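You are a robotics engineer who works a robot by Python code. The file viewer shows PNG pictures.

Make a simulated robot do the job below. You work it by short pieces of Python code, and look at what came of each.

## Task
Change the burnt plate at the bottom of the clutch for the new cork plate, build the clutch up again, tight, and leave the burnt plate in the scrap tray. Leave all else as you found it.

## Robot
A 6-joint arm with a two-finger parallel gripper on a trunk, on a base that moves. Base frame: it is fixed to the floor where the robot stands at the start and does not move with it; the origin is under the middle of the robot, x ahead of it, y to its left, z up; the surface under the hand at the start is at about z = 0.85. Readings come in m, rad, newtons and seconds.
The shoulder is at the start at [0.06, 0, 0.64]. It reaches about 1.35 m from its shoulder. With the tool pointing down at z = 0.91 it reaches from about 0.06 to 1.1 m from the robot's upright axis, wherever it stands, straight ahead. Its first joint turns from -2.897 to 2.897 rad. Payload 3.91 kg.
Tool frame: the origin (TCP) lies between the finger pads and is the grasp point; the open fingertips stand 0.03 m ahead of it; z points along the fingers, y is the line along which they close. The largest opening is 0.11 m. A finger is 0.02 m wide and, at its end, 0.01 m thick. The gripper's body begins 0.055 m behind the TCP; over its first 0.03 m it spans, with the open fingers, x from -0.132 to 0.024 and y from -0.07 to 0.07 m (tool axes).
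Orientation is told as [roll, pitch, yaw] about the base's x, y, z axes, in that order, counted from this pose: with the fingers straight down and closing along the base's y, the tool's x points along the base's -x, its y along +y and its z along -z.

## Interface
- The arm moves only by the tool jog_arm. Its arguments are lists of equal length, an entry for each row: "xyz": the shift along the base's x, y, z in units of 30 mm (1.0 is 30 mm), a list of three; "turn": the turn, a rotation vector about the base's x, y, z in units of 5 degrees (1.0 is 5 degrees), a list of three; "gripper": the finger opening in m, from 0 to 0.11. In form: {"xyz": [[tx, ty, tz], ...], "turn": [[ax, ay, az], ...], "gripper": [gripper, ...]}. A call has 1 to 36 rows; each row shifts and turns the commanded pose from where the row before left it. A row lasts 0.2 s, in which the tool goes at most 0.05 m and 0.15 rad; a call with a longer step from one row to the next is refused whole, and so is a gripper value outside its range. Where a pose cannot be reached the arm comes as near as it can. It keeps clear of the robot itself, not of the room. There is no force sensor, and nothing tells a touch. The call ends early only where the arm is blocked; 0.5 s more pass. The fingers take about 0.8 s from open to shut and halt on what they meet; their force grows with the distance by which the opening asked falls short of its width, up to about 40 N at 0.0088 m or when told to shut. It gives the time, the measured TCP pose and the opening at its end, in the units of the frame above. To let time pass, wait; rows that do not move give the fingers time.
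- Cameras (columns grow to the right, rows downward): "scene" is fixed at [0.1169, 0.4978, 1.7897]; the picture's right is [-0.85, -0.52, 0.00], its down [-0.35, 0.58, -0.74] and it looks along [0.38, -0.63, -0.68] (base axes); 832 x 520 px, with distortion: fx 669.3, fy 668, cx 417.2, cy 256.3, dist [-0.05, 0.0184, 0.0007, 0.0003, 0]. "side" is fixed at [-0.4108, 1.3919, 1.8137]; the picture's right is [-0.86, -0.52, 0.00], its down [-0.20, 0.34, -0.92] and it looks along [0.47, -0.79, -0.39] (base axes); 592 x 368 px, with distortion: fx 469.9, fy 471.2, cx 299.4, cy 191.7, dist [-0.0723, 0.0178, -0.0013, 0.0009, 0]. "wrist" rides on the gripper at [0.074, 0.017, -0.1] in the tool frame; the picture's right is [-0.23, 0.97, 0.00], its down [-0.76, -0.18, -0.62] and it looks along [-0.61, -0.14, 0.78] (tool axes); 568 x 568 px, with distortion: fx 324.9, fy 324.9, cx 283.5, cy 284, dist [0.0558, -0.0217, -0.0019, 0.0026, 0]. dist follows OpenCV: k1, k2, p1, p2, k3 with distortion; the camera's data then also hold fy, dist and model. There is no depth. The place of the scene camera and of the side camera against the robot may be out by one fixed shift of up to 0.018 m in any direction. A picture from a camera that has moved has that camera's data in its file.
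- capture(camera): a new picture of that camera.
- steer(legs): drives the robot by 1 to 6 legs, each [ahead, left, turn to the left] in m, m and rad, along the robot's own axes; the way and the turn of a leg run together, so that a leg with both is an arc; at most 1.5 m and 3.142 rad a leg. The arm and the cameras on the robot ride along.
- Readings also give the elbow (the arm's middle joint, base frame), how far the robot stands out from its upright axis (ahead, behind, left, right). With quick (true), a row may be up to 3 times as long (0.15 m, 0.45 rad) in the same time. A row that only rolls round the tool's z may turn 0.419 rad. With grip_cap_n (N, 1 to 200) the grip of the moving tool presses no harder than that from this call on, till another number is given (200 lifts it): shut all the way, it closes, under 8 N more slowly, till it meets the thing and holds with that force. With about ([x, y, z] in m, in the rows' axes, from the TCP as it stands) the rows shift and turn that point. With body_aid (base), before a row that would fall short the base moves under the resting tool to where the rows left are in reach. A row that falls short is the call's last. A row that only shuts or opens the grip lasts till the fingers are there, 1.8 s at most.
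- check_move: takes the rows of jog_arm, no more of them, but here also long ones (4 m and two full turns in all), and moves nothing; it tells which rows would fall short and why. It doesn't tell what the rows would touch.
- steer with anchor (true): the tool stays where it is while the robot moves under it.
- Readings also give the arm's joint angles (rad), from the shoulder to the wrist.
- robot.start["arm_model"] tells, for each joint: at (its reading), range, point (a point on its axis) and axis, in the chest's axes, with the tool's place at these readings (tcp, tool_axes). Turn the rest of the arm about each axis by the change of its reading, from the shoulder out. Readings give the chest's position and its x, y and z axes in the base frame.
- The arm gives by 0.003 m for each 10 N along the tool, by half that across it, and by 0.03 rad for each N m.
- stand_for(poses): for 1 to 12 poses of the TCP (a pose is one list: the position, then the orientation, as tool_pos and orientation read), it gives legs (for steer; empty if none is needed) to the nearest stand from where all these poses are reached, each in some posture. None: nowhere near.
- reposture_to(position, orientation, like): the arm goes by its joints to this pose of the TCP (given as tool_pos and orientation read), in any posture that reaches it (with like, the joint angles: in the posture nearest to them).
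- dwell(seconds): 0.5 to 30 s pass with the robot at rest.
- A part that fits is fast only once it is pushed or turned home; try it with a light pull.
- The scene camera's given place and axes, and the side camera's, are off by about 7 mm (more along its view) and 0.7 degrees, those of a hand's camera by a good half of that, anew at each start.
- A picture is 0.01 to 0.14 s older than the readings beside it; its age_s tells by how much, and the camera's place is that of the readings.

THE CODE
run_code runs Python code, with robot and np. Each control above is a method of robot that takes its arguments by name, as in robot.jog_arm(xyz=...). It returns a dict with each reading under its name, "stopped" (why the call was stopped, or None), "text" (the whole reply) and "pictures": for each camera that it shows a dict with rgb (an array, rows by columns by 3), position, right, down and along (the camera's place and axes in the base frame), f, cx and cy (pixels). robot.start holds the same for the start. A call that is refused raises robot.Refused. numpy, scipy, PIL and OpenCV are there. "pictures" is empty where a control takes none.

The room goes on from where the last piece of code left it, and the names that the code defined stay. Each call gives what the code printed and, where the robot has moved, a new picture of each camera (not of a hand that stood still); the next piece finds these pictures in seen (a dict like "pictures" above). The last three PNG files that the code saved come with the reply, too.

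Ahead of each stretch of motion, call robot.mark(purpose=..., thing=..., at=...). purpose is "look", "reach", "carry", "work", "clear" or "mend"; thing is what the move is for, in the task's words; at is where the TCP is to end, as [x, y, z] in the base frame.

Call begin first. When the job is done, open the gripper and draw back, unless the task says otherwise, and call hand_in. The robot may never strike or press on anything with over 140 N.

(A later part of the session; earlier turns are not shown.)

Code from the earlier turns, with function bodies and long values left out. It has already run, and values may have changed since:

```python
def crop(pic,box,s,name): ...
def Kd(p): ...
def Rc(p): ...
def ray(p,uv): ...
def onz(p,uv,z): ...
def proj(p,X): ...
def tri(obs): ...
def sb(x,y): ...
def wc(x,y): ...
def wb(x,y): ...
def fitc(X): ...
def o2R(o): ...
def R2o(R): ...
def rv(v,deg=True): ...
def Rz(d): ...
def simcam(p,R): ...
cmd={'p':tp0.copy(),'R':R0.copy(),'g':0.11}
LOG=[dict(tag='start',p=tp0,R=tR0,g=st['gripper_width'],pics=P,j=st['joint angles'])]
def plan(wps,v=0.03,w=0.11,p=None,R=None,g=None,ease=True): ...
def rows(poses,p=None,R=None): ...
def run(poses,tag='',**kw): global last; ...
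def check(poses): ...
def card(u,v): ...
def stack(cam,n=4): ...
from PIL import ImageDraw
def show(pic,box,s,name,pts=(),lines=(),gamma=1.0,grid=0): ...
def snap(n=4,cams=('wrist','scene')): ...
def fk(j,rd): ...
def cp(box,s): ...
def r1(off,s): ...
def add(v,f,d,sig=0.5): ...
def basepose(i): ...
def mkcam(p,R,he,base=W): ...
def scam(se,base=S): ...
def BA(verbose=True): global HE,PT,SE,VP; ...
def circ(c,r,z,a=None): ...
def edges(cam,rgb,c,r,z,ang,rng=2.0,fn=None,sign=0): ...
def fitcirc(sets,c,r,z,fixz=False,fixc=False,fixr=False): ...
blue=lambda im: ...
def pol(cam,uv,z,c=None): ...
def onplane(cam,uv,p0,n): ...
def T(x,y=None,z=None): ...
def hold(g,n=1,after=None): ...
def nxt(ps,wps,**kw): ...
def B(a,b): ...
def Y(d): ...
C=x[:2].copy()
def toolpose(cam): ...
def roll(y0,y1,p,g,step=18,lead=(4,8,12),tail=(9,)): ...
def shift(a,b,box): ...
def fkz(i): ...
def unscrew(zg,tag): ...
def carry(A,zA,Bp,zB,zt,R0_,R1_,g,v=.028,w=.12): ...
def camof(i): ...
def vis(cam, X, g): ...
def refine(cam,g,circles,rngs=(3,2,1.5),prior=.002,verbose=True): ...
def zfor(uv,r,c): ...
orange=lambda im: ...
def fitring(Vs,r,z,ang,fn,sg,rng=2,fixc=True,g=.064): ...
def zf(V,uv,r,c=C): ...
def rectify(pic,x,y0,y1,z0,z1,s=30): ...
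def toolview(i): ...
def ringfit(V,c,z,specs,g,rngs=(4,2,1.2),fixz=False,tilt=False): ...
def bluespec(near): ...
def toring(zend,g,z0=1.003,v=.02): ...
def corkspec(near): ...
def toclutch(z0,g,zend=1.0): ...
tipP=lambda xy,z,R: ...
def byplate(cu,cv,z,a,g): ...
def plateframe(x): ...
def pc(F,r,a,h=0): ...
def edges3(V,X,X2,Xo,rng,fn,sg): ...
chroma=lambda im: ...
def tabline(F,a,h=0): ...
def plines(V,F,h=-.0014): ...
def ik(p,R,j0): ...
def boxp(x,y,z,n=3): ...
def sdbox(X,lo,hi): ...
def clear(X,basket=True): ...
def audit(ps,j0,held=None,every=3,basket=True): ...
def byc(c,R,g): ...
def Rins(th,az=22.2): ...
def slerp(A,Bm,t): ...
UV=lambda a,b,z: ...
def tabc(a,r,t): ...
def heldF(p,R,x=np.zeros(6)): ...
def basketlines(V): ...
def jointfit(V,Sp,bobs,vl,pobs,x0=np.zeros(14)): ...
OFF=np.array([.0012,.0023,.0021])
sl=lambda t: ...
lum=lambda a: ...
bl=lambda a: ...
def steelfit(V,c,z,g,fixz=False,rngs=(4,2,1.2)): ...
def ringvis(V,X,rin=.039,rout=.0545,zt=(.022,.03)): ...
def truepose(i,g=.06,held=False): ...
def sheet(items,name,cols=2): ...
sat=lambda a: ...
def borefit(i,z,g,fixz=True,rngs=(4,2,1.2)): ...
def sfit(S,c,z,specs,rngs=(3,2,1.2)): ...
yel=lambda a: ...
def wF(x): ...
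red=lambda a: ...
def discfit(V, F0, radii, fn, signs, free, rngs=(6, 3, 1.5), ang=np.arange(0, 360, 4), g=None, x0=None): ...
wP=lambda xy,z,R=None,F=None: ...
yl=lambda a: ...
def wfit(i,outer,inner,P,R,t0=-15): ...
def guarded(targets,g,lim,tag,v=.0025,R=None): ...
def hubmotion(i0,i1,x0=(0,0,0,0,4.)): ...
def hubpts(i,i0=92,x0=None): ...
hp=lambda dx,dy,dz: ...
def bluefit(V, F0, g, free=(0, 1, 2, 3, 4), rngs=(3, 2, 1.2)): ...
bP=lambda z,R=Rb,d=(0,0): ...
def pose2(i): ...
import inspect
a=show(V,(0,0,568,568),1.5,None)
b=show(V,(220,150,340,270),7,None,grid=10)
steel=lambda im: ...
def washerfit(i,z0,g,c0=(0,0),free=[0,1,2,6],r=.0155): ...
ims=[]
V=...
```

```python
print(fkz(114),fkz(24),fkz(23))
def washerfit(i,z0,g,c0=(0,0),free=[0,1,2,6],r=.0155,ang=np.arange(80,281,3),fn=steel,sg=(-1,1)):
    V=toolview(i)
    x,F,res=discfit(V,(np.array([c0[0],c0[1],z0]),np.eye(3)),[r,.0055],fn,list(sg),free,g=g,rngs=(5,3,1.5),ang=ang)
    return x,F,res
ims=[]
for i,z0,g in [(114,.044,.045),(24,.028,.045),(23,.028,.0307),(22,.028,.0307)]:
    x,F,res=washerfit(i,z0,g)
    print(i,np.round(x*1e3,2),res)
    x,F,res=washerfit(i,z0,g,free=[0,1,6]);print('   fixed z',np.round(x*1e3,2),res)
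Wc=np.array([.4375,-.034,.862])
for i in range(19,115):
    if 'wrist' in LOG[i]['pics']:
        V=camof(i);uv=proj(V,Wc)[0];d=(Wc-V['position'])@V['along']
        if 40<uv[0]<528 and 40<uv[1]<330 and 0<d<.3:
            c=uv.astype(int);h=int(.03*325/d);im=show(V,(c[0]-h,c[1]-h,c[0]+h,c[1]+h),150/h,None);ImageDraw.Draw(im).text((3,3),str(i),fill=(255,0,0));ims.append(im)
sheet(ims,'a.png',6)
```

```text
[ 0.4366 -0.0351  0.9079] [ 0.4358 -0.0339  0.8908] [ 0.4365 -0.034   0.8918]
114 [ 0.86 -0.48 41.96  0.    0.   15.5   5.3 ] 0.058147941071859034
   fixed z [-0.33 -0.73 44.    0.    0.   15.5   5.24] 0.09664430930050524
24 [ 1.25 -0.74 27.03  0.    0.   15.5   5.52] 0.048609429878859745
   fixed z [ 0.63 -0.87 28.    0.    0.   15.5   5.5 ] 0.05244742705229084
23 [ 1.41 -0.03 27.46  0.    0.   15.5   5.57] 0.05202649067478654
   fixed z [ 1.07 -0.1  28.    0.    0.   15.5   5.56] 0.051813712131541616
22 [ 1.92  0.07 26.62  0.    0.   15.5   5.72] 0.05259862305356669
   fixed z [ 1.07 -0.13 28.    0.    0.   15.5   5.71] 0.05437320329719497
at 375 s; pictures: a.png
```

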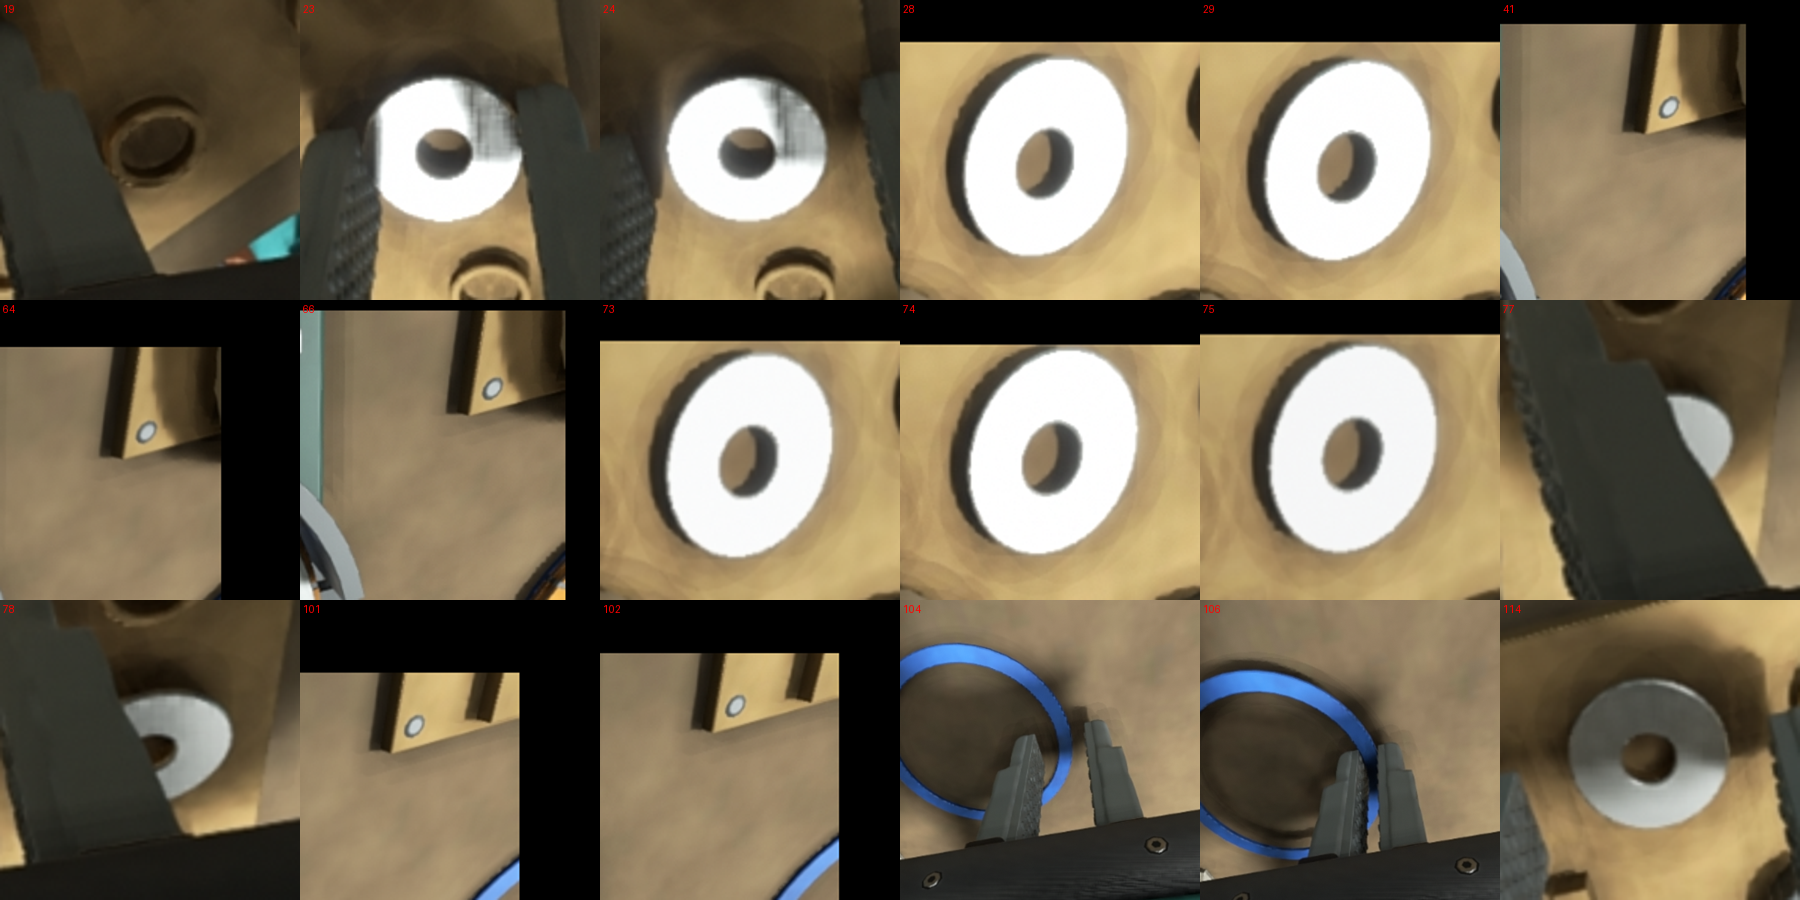

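```python
ims=[show(seen['wrist'],(0,0,568,568),1.2,None),show(LOG[114]['pics']['wrist'],(0,0,568,568),1.2,None),show(LOG[113]['pics']['wrist'],(0,0,568,568),1.2,None),show(LOG[24]['pics']['wrist'],(0,0,568,568),1.2,None)]
sheet(ims,'a.png',2)
print({k:v_ for k,v_ in LOG[114]['pics']['wrist'].items() if k!='rgb'})
print({k:v_ for k,v_ in seen['wrist'].items() if k!='rgb'})
for i in range(100,115): print(i,LOG[i]['tag'],LOG[i]['cp'],np.round(fkz(i),4),LOG[i]['g'],list(LOG[i]['pics'].keys()))
```

```text
{'position': array([ 0.3667, -0.0055,  1.0069]), 'right': array([0.3656, 0.9307, 0.0019]), 'down': array([ 0.7274, -0.287 ,  0.6233]), 'along': array([ 0.5807, -0.2265, -0.7819]), 'f': 324.9, 'cx': 283.5, 'cy': 284.0, 'fy': 324.9, 'dist': array([ 0.0558, -0.0217, -0.0019,  0.0026,  0.    ]), 'model': 'radial', 'age_s': 0.038}
{'position': array([ 0.3667, -0.0055,  1.0069]), 'right': array([0.3656, 0.9307, 0.0019]), 'down': array([ 0.7274, -0.287 ,  0.6233]), 'along': array([ 0.5807, -0.2265, -0.7819]), 'f': 324.9, 'cx': 283.5, 'cy': 284.0, 'fy': 324.9, 'dist': array([ 0.0558, -0.0217, -0.0019,  0.0026,  0.    ]), 'model': 'radial', 'age_s': 0.038}
100 hub retry 2 [ 0.5026 -0.2692  0.9639] [ 0.5007 -0.2655  0.9685] 0.0514 []
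101 hub going in 0 [ 0.5026 -0.2692  0.9591] [ 0.5008 -0.266   0.9647] 0.0514 ['wrist', 'scene']
102 press hub [ 0.5026 -0.2692  0.9561] [ 0.5017 -0.2661  0.9648] 0.0514 ['wrist', 'scene']
103 release hub in [ 0.5026 -0.2692  0.9596] [ 0.5019 -0.2662  0.9637] 0.0638 ['wrist', 'scene']
104 above blue ring [ 0.6059 -0.0251  0.8951] [ 0.6042 -0.0229  0.9003] 0.0235 ['wrist', 'scene']
105 pinch blue ring [ 0.6061 -0.0259  0.8769] [ 0.6047 -0.0236  0.8815] 0.0079 ['wrist']
106 lift blue ring [ 0.6061 -0.0259  0.8969] [ 0.6044 -0.0236  0.9013] 0.0079 ['wrist', 'scene']
107 ring over basket [ 0.511  -0.2199  0.9732] [ 0.5098 -0.2175  0.9763] 0.0079 ['wrist', 'scene']
108 ring in mouth [ 0.511  -0.2199  0.9627] [ 0.5105 -0.2173  0.966 ] 0.0079 ['wrist', 'scene']
109 ring levelled [ 0.5111 -0.219   0.959 ] [ 0.5103 -0.2169  0.9647] 0.0078 ['wrist', 'scene']
110 release blue ring [ 0.511  -0.2197  0.9612] [ 0.5094 -0.2179  0.9648] 0.0179 ['wrist', 'scene']
111 above ring in basket [ 0.5045 -0.2682  0.9819] [ 0.5039 -0.2665  0.9858] 0.088 ['wrist', 'scene']
112 press ring [ 0.5042 -0.2685  0.9495] [ 0.5036 -0.2673  0.9613] 0.0879 ['wrist', 'scene']
113 ring pressed [ 0.5042 -0.2685  0.969 ] [ 0.503  -0.266   0.9721] 0.088 ['wrist', 'scene']
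114 above steel washer [ 0.437  -0.0367  0.9048] [ 0.4366 -0.0351  0.9079] 0.0446 ['wrist', 'scene']
at 375 s; pictures: a.png
```

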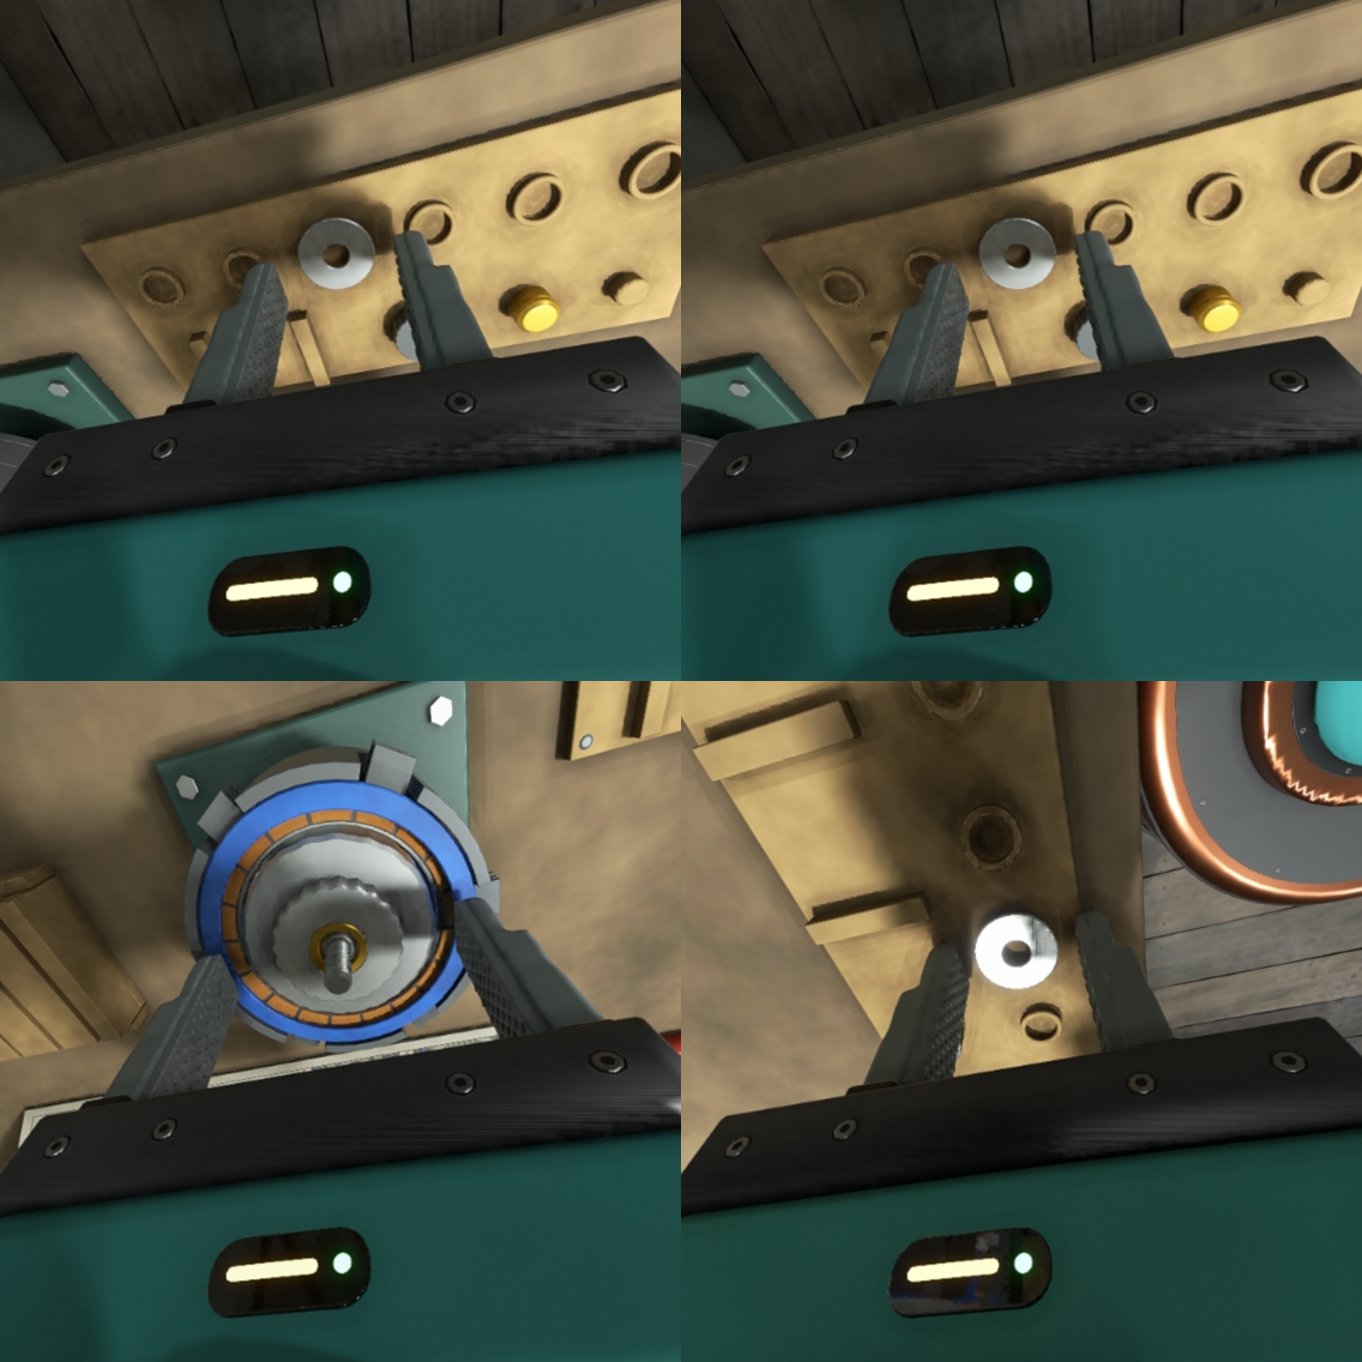

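```python
V=toolview(114)
lum=lambda im: im.mean(2)
ims=[]
for uv in [(203,225),(357,186),(446,165),(135,238)]:
    ims.append(show(V,(uv[0]-35,uv[1]-35,uv[0]+35,uv[1]+35),10,None,grid=10,gamma=.8))
sheet(ims,'a.png',2)
for zz in (.0465,.048):
    print(zz,np.round(onz(V,np.array([(203,222),(357,187),(446,166),(135,238)],float),zz)*1e3,1))
```

```text
0.0465 [[  2.9 -40.6  46.5]
 [  3.2  37.5  46.5]
 [  3.4  77.1  46.5]
 [  2.  -78.9  46.5]]
0.048 [[  2.2 -41.2  48. ]
 [  2.5  37.7  48. ]
 [  2.7  77.7  48. ]
 [  1.4 -79.8  48. ]]
at 375 s; pictures: a.png
```

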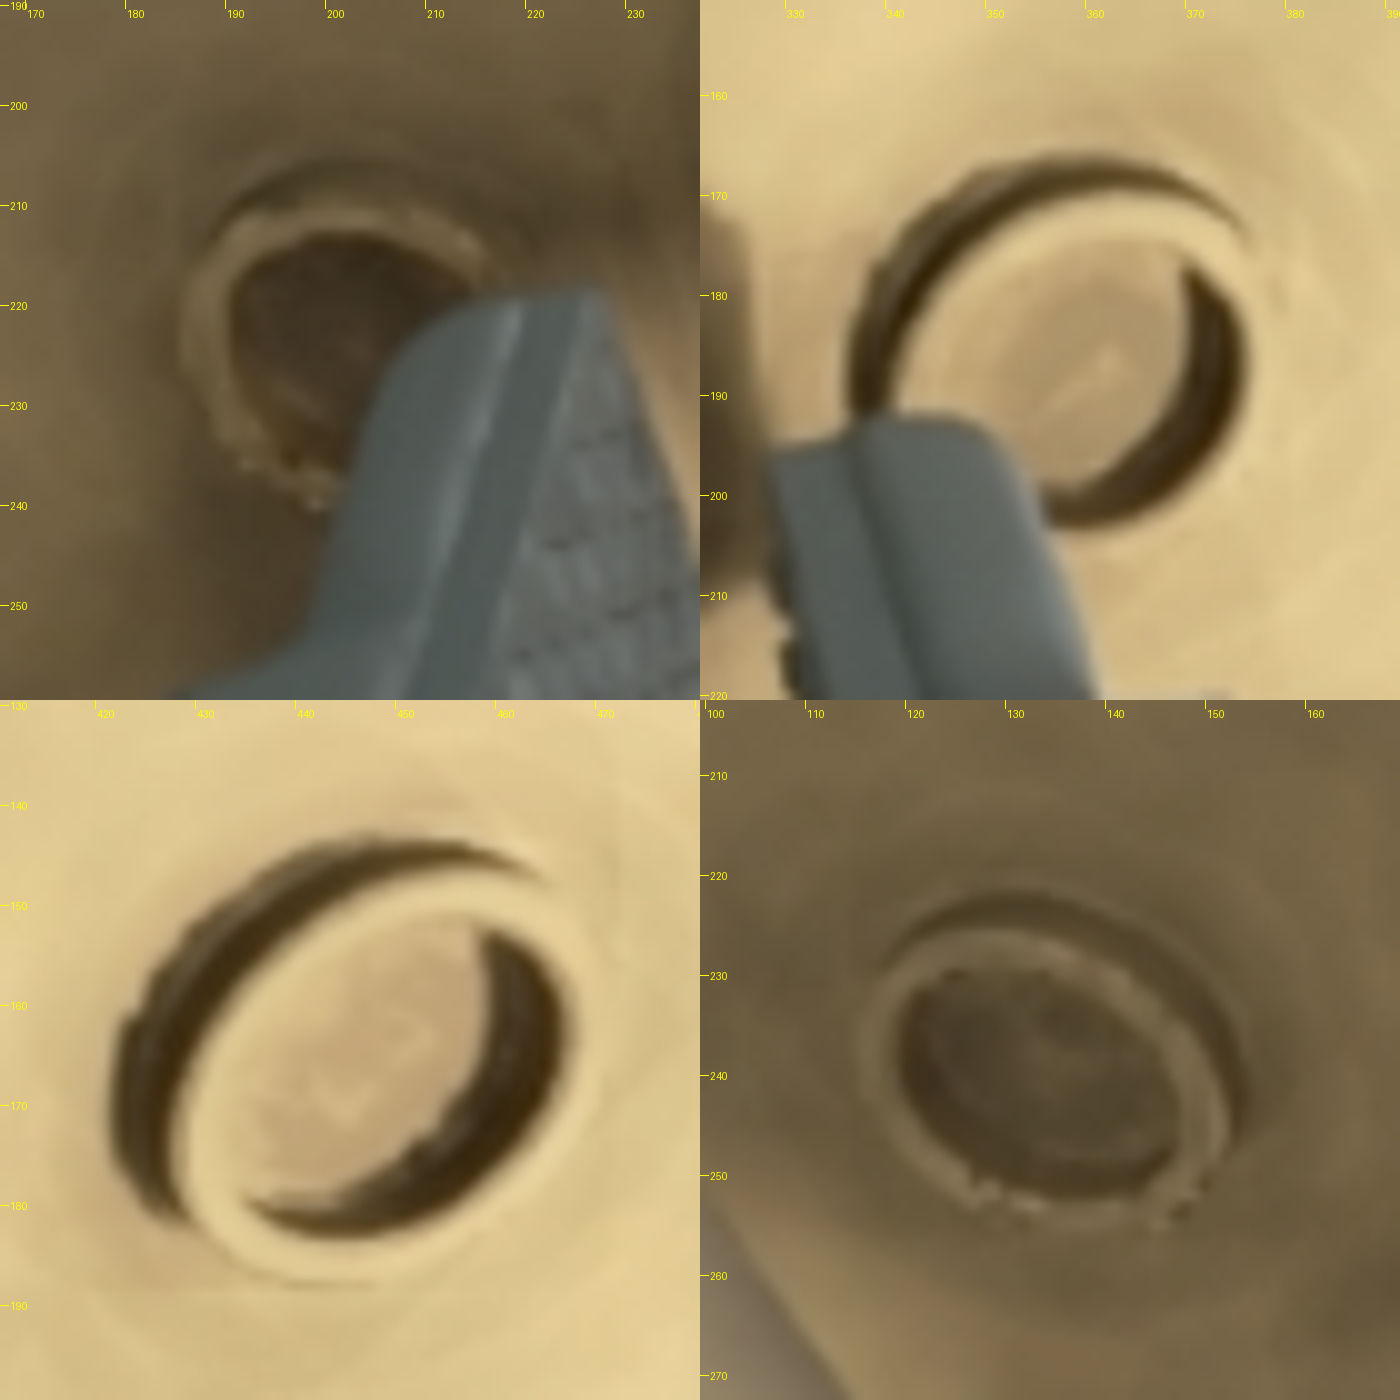

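```python
pw=cmd['p']+cmd['R']@np.array([.0006,-.0008,.0155])
print(pw)
robot.mark(purpose='reach',thing='steel washer',at=list(map(float,pw+OFF)))
ps=plan([(pw+[0,0,.006],None,.037),(pw,None,.037)],v=.005)
ps+=hold(.037,1,ps)
ps+=hold(.02,2,ps)
run(ps,'grip steel washer');snap(4)
i=len(LOG)-1;print(fkz(i))
x,F,res=washerfit(i,.028,.0307);print(np.round(x*1e3,2),res)
V=toolview(i)
sheet([show(V,(0,0,568,568),1.5,None),show(V,(220,170,340,290),7,None,lines=[proj(V,pc(F,x[5],range(0,361,4))),proj(V,pc(F,x[6],range(0,361,4)))])],'a.png',2)
```

```text
[ 0.4363 -0.0374  0.8893]
115 grip steel washer t 376.5 pos [ 0.4371 -0.0338  0.891 ] err mm [0.8 3.6 1.7] rot err deg [ 0.23 -0.03 -0.42] grip 0.0307 stopped None j [ 0.09 -0.35  0.    2.22  0.    1.27  0.05]
[ 0.4351 -0.0355  0.8915]
[ 0.45  0.27 25.76  0.    0.   15.5   5.32] 0.09889982151069839
at 377 s; pictures: scene, wrist, side, a.png
```

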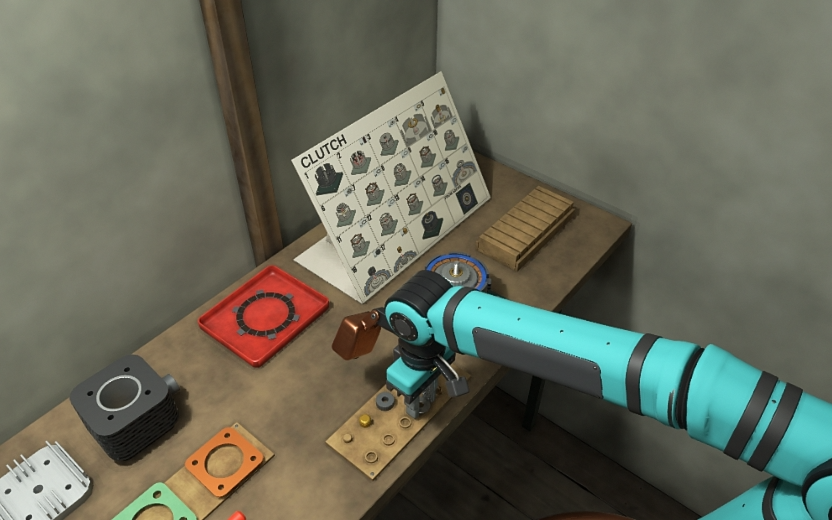

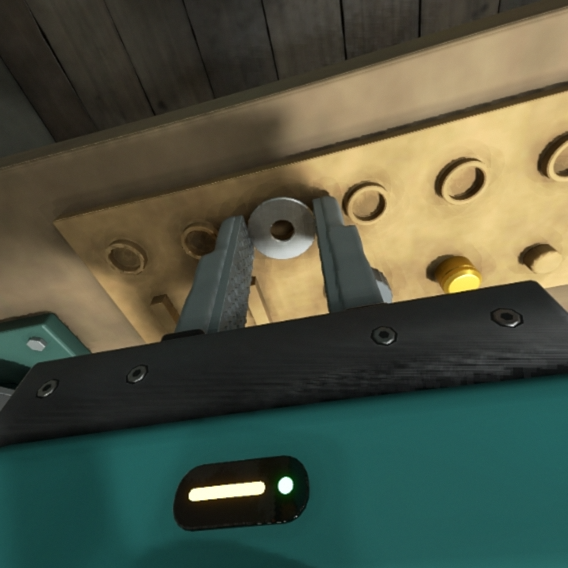

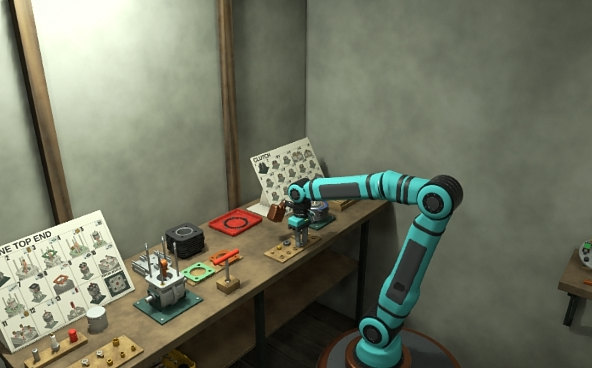

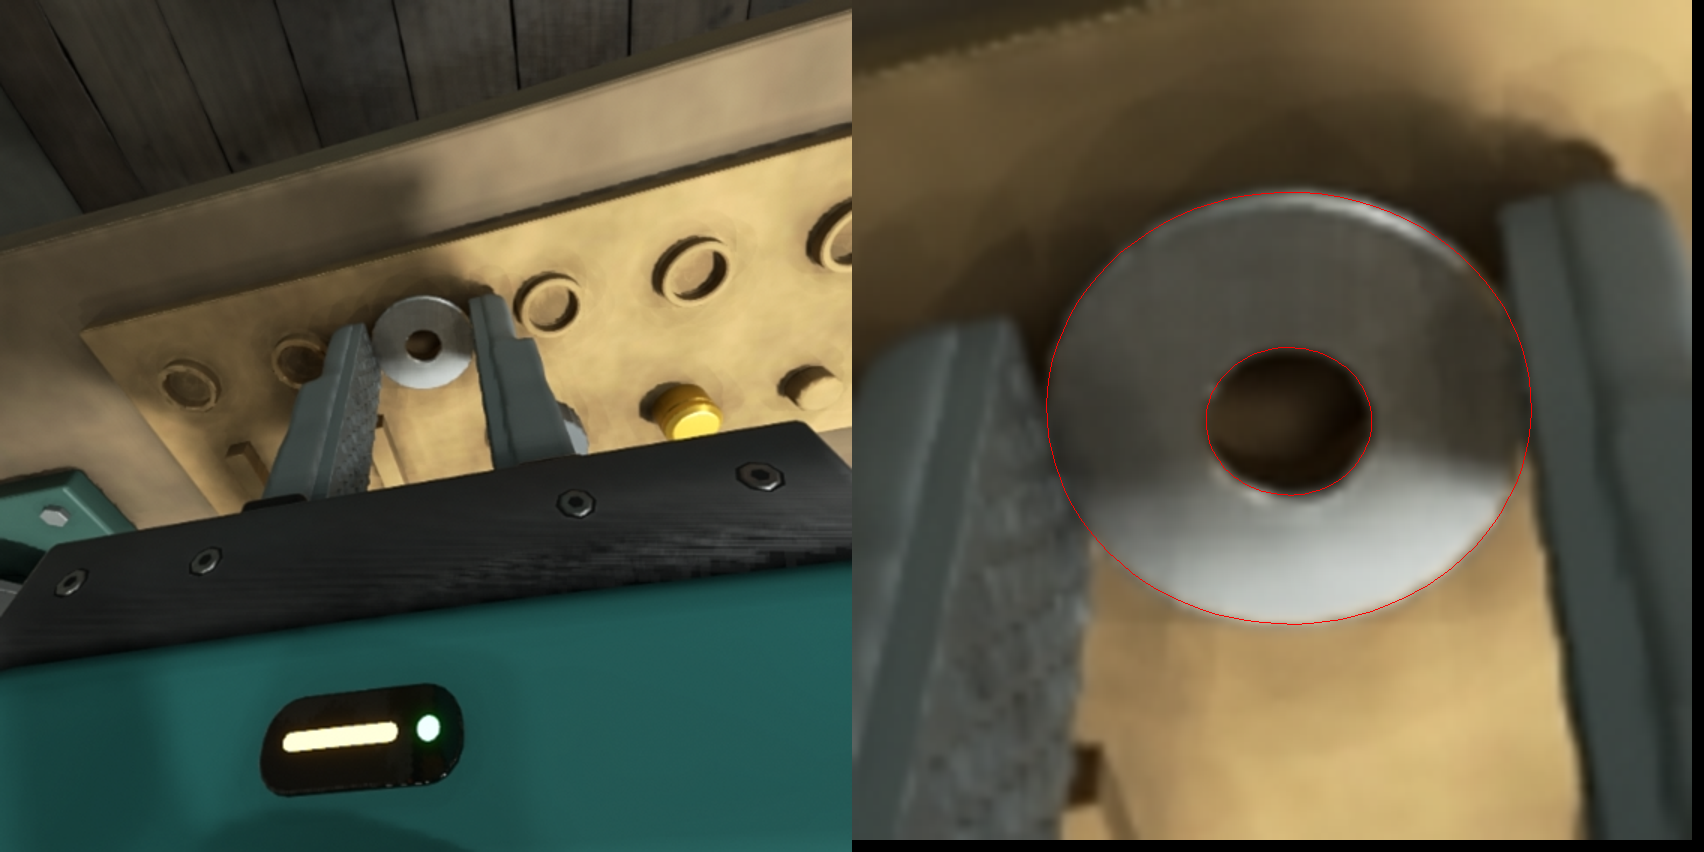

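```python
p1=np.array([.5042,-.2688,.9935])
robot.mark(purpose='carry',thing='steel washer',at=[float(C[0]),float(C[1]),.967])
p0=cmd['p'].copy()
ps=plan([(p0+[0,0,.02],None),(p0+[.005,-.02,.06],None),(np.array([.465,-.13,.995]),None),(np.array([.498,-.245,1.008]),None),(p1+[0,0,.009],None)],v=.028)
ps=nxt(ps,[(p1,None)],v=.005)
audit(ps,LOG[-1]['j'],every=4,basket=True)
run(ps,'steel washer over stud');snap(4)
i=len(LOG)-1;print(fkz(i))
cam=truepose(i,.0307);cam=cam[0] if isinstance(cam,tuple) else cam
print(toolpose(cam))
x,F,res=washerfit(i,.0265,.0307,fn=lum,sg=(0,0));print(np.round(x*1e3,2),res)
V=toolview(i)
sheet([show(V,(0,0,568,568),1.5,None),show(V,(220,150,340,270),7,None,lines=[proj(V,pc(F,x[5],range(0,361,4))),proj(V,pc(F,x[6],range(0,361,4)))])],'a.png',2)
```

```text
0 [ 0.436 -0.037  0.909] [ 0.1  -0.35  2.19  0.    1.31  0.04] 
4 [ 0.453 -0.094  0.972] [ 0.23 -0.32  2.05  0.    1.41 -0.09] 
8 [ 0.478 -0.176  1.   ] [ 0.4  -0.24  1.93  0.    1.45 -0.26] 
12 [ 0.504 -0.269  1.002] [ 0.54 -0.13  1.83  0.    1.44 -0.4 ] 
14 [ 0.504 -0.269  0.994] [ 0.54 -0.13  1.85  0.    1.42 -0.4 ] 
max joint step 0.05 {'body': (np.float64(0.071), 'board', 0), 'copper': (np.float64(0.071), 'board', 0), 'cam': (np.float64(0.1), 'board', 0), 'wrist': (np.float64(0.167), 'board', 0), 'fingers': (np.float64(-0.014), 'board', 0)}
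116 steel washer over stud t 380.4 pos [ 0.5048 -0.2644  0.9947] err mm [0.6 4.4 1.2] rot err deg [ 0.23 -0.03 -0.42] grip 0.0307 stopped None j [ 0.54 -0.13  0.    1.84  0.    1.43 -0.39]
[ 0.5024 -0.2666  0.9961]
refine shift mm [-0.09 -0.08  0.43] n 65 med 0.04
(array([ 0.5051, -0.2658,  0.9957]), array([[-0.9893,  0.1461, -0.0005],
       [ 0.1461,  0.9893,  0.0033],
       [ 0.001 ,  0.0032, -1.    ]]))
[ 3.27  0.86 21.42  0.    0.   15.5   5.09] 0.06503584294797679
at 380 s; pictures: scene, wrist, side, a.png
```

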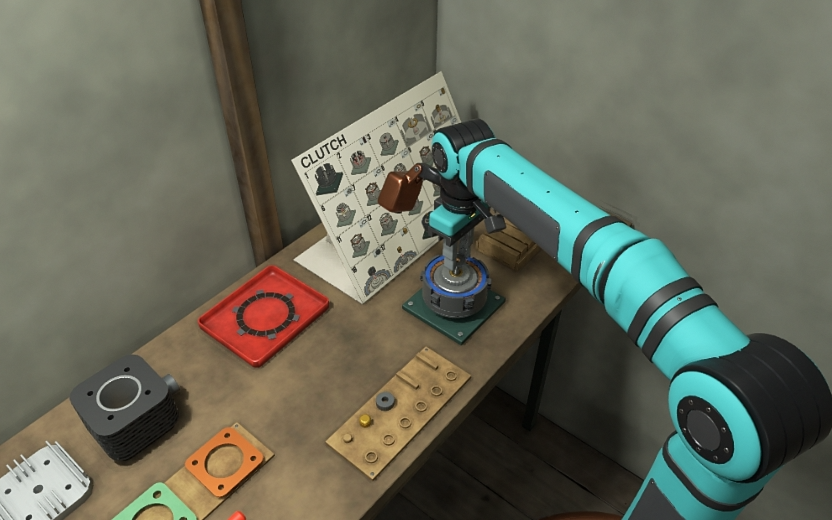

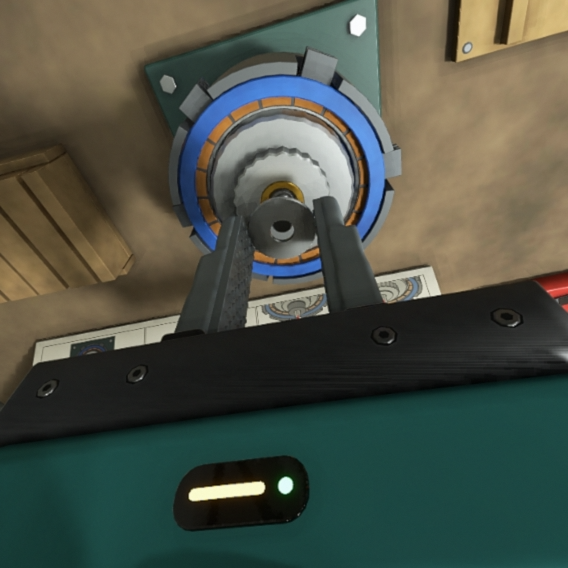

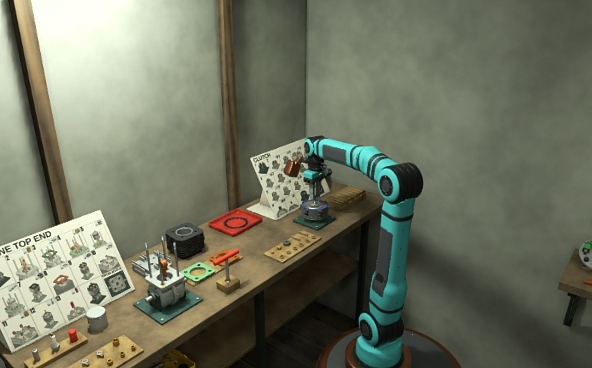

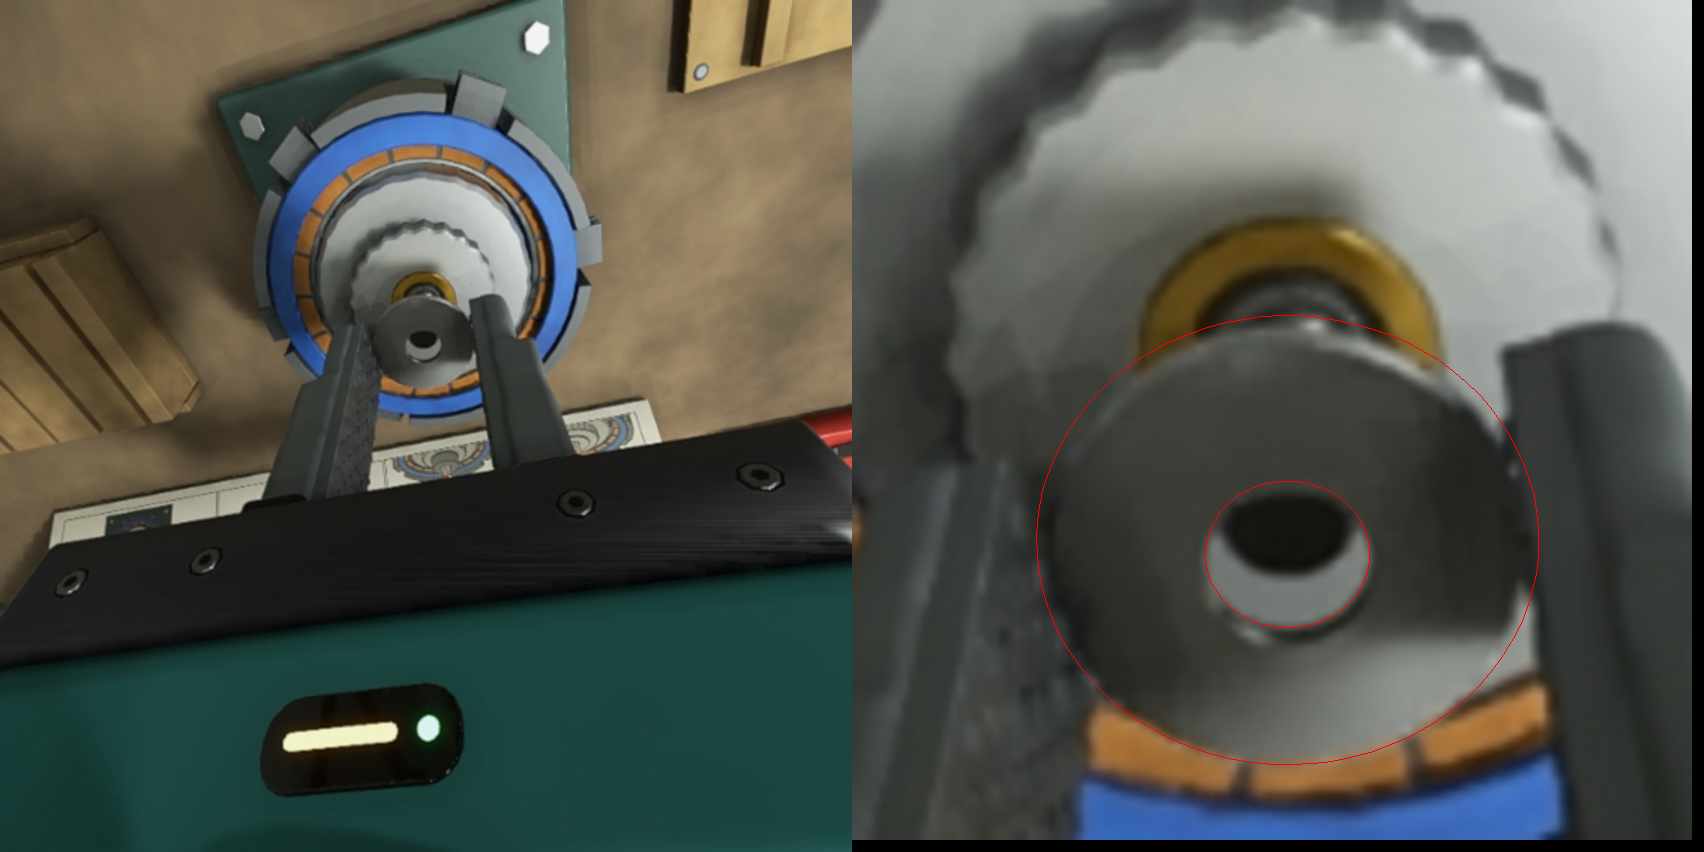

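```python
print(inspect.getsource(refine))
ims=[]
for i,g in [(20,.0596),(21,.0307),(22,.0307),(113,.088),(116,.0307)]:
    cam=truepose(i,g);cam=cam[0] if isinstance(cam,tuple) else cam
    p,R=toolpose(cam);print(i,'true',p,'yaw',np.degrees(np.arctan2(-R[1,0],-R[0,0])).round(1),'fk',fkz(i))
    for z in (.941,.962): print('    C in tool at',z,np.round((np.r_[C,z]-p)@R*1e3,2))
    c=proj(cam,np.r_[C,.95])[0].astype(int)
    ims.append(show(cam,(c[0]-45,c[1]-50,c[0]+45,c[1]+50),6.5,None,gamma=.8,lines=[proj(cam,circ(C,.005,.962)),proj(cam,circ(C,.0155,.941)),proj(cam,circ(C,.005,.941))]))
sheet(ims,'a.png',3)
```

```text
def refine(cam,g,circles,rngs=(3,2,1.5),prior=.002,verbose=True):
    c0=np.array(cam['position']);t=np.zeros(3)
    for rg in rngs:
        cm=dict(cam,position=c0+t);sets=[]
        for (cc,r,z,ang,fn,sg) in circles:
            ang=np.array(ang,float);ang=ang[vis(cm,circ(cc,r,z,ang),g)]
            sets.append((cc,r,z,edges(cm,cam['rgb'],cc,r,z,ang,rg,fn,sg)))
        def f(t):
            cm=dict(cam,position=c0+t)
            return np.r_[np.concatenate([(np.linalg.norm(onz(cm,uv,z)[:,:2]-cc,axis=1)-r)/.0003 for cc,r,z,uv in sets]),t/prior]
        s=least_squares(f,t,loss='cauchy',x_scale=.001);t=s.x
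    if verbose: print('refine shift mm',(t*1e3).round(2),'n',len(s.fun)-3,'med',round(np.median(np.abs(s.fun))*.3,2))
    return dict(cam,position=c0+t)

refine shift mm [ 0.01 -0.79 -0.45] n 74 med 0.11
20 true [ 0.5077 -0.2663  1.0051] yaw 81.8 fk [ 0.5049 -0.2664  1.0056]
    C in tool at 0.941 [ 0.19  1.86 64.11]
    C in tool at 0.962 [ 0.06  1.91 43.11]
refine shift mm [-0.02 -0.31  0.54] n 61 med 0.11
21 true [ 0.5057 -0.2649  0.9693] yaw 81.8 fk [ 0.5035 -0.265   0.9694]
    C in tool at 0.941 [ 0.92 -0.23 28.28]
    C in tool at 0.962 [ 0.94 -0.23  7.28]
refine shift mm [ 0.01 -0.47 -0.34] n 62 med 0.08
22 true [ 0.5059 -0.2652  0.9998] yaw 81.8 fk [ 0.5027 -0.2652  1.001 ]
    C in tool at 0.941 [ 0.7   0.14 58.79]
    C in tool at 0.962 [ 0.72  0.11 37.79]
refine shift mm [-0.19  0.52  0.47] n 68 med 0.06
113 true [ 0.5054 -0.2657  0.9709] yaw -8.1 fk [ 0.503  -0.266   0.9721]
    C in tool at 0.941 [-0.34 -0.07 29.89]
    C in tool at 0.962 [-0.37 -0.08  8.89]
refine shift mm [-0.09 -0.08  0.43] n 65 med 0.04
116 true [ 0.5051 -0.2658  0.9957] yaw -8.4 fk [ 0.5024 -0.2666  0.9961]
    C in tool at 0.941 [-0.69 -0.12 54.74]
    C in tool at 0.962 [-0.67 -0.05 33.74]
at 380 s; pictures: a.png
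```

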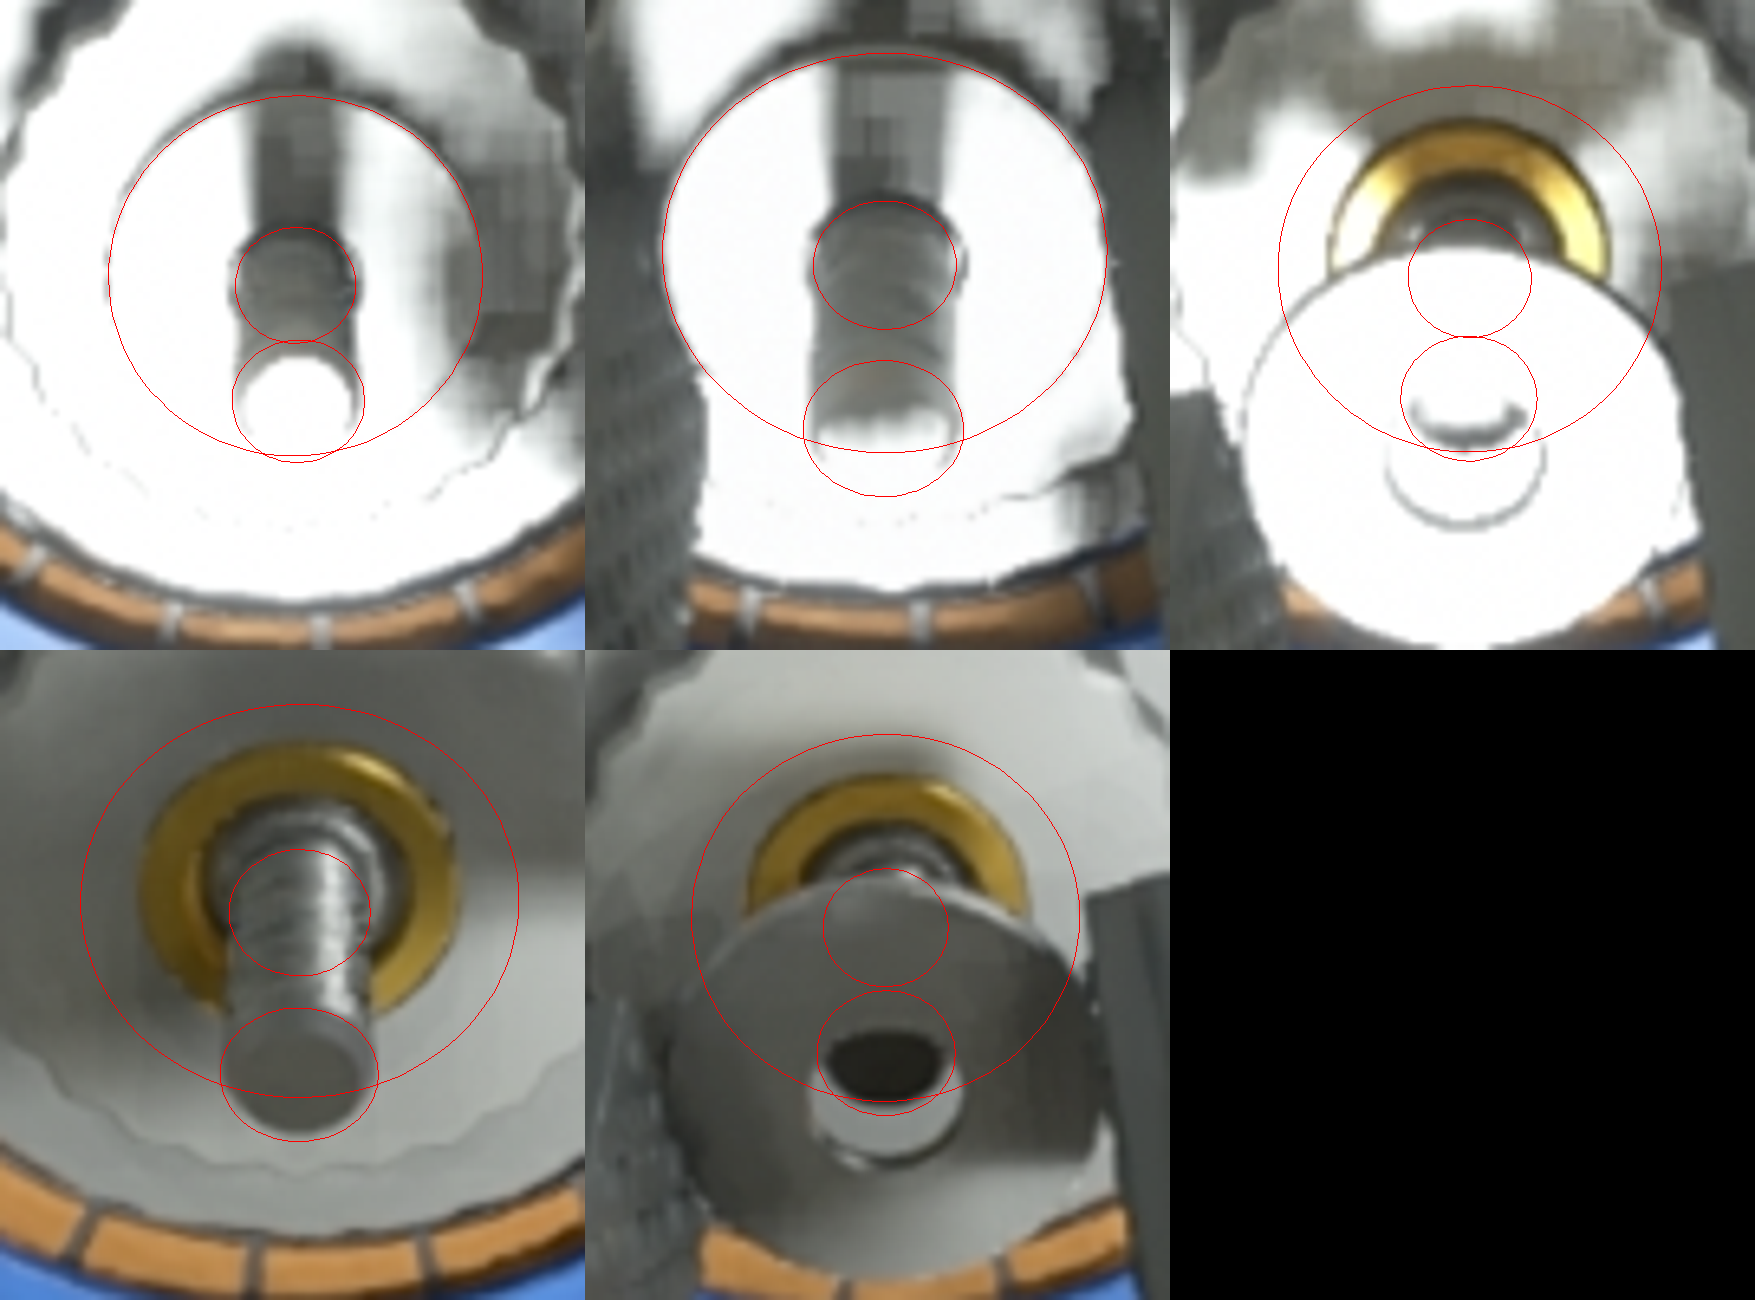

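```python
p2=cmd['p']+[-.0003,0,-.0075]
ok=guarded([p2],.02,.006,'steel washer on stud',v=.002);snap(4)
i=len(LOG)-1
def look(i,g,name='a.png',extra=()):
    cam=truepose(i,g);cam=cam[0] if isinstance(cam,tuple) else cam
    p,R=toolpose(cam);print(i,'true',p,'yaw',np.degrees(np.arctan2(-R[1,0],-R[0,0])).round(1),'fk',fkz(i),'stud top in tool',np.round((np.r_[C,.962]-p)@R*1e3,2))
    a=show(cam,(225,165,340,280),7,None,gamma=.7,grid=10)
    b=show(LOG[i]['pics']['scene'],(415,230,500,315),9.4,None,gamma=.8)
    sheet([a,b]+list(extra),name,2);return cam
cam=look(i,.0307)
```

```text
117 steel washer on stud 0 t 381.9 pos [ 0.5055 -0.2664  0.9886] err mm [1.6 2.4 2.6] rot err deg [ 0.23 -0.03 -0.42] grip 0.0307 stopped None j [ 0.54 -0.13  0.    1.86  0.    1.42 -0.39]
  fk [ 0.5022 -0.2664  0.9895] lag [-0.0017  0.0024  0.0035]
refine shift mm [-0.4   0.25  0.61] n 65 med 0.07
117 true [ 0.5048 -0.266   0.9887] yaw -8.4 fk [ 0.5022 -0.2664  0.9895] stud top in tool [-0.91  0.17 26.72]
at 382 s; pictures: scene, wrist, side, a.png
```

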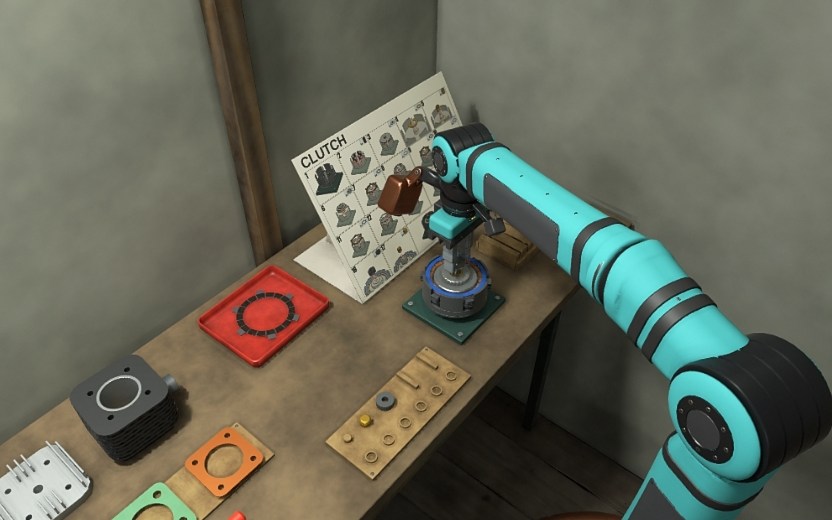

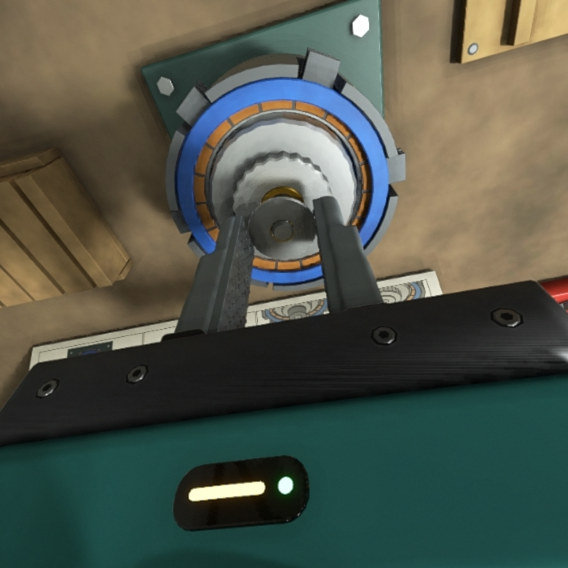

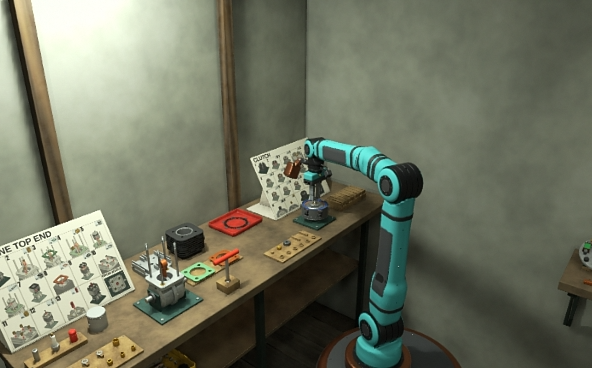

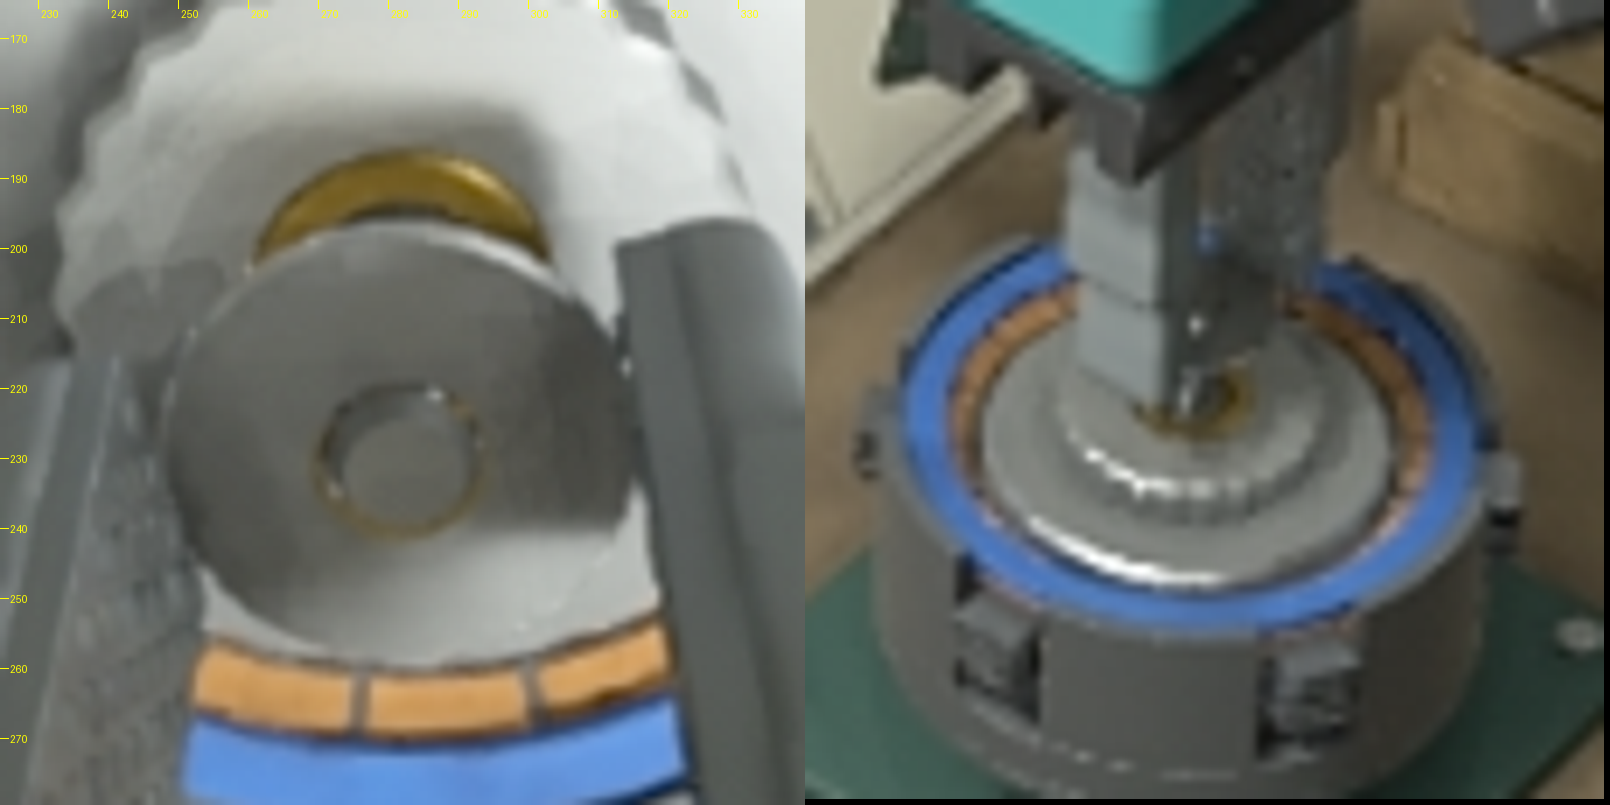

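```python
p3=np.array([cmd['p'][0],cmd['p'][1]+.0001,.9662])
ok=guarded([p3],.02,.006,'steel washer down',v=.004);snap(4)
cam=look(len(LOG)-1,.0307)
```

```text
118 steel washer down 0 t 383.5 pos [ 0.5053 -0.2664  0.9683] err mm [1.4 2.3 2.1] rot err deg [ 0.23 -0.03 -0.42] grip 0.0307 stopped None j [ 0.54 -0.13  0.    1.89  0.    1.38 -0.39]
  fk [ 0.5025 -0.2666  0.9694] lag [-0.0014  0.0021  0.0032]
refine shift mm [-0.27  0.35  1.04] n 64 med 0.04
118 true [ 0.5049 -0.2661  0.9694] yaw -8.4 fk [ 0.5025 -0.2666  0.9694] stud top in tool [-0.8   0.29  7.36]
at 384 s; pictures: scene, wrist, side, a.png
```

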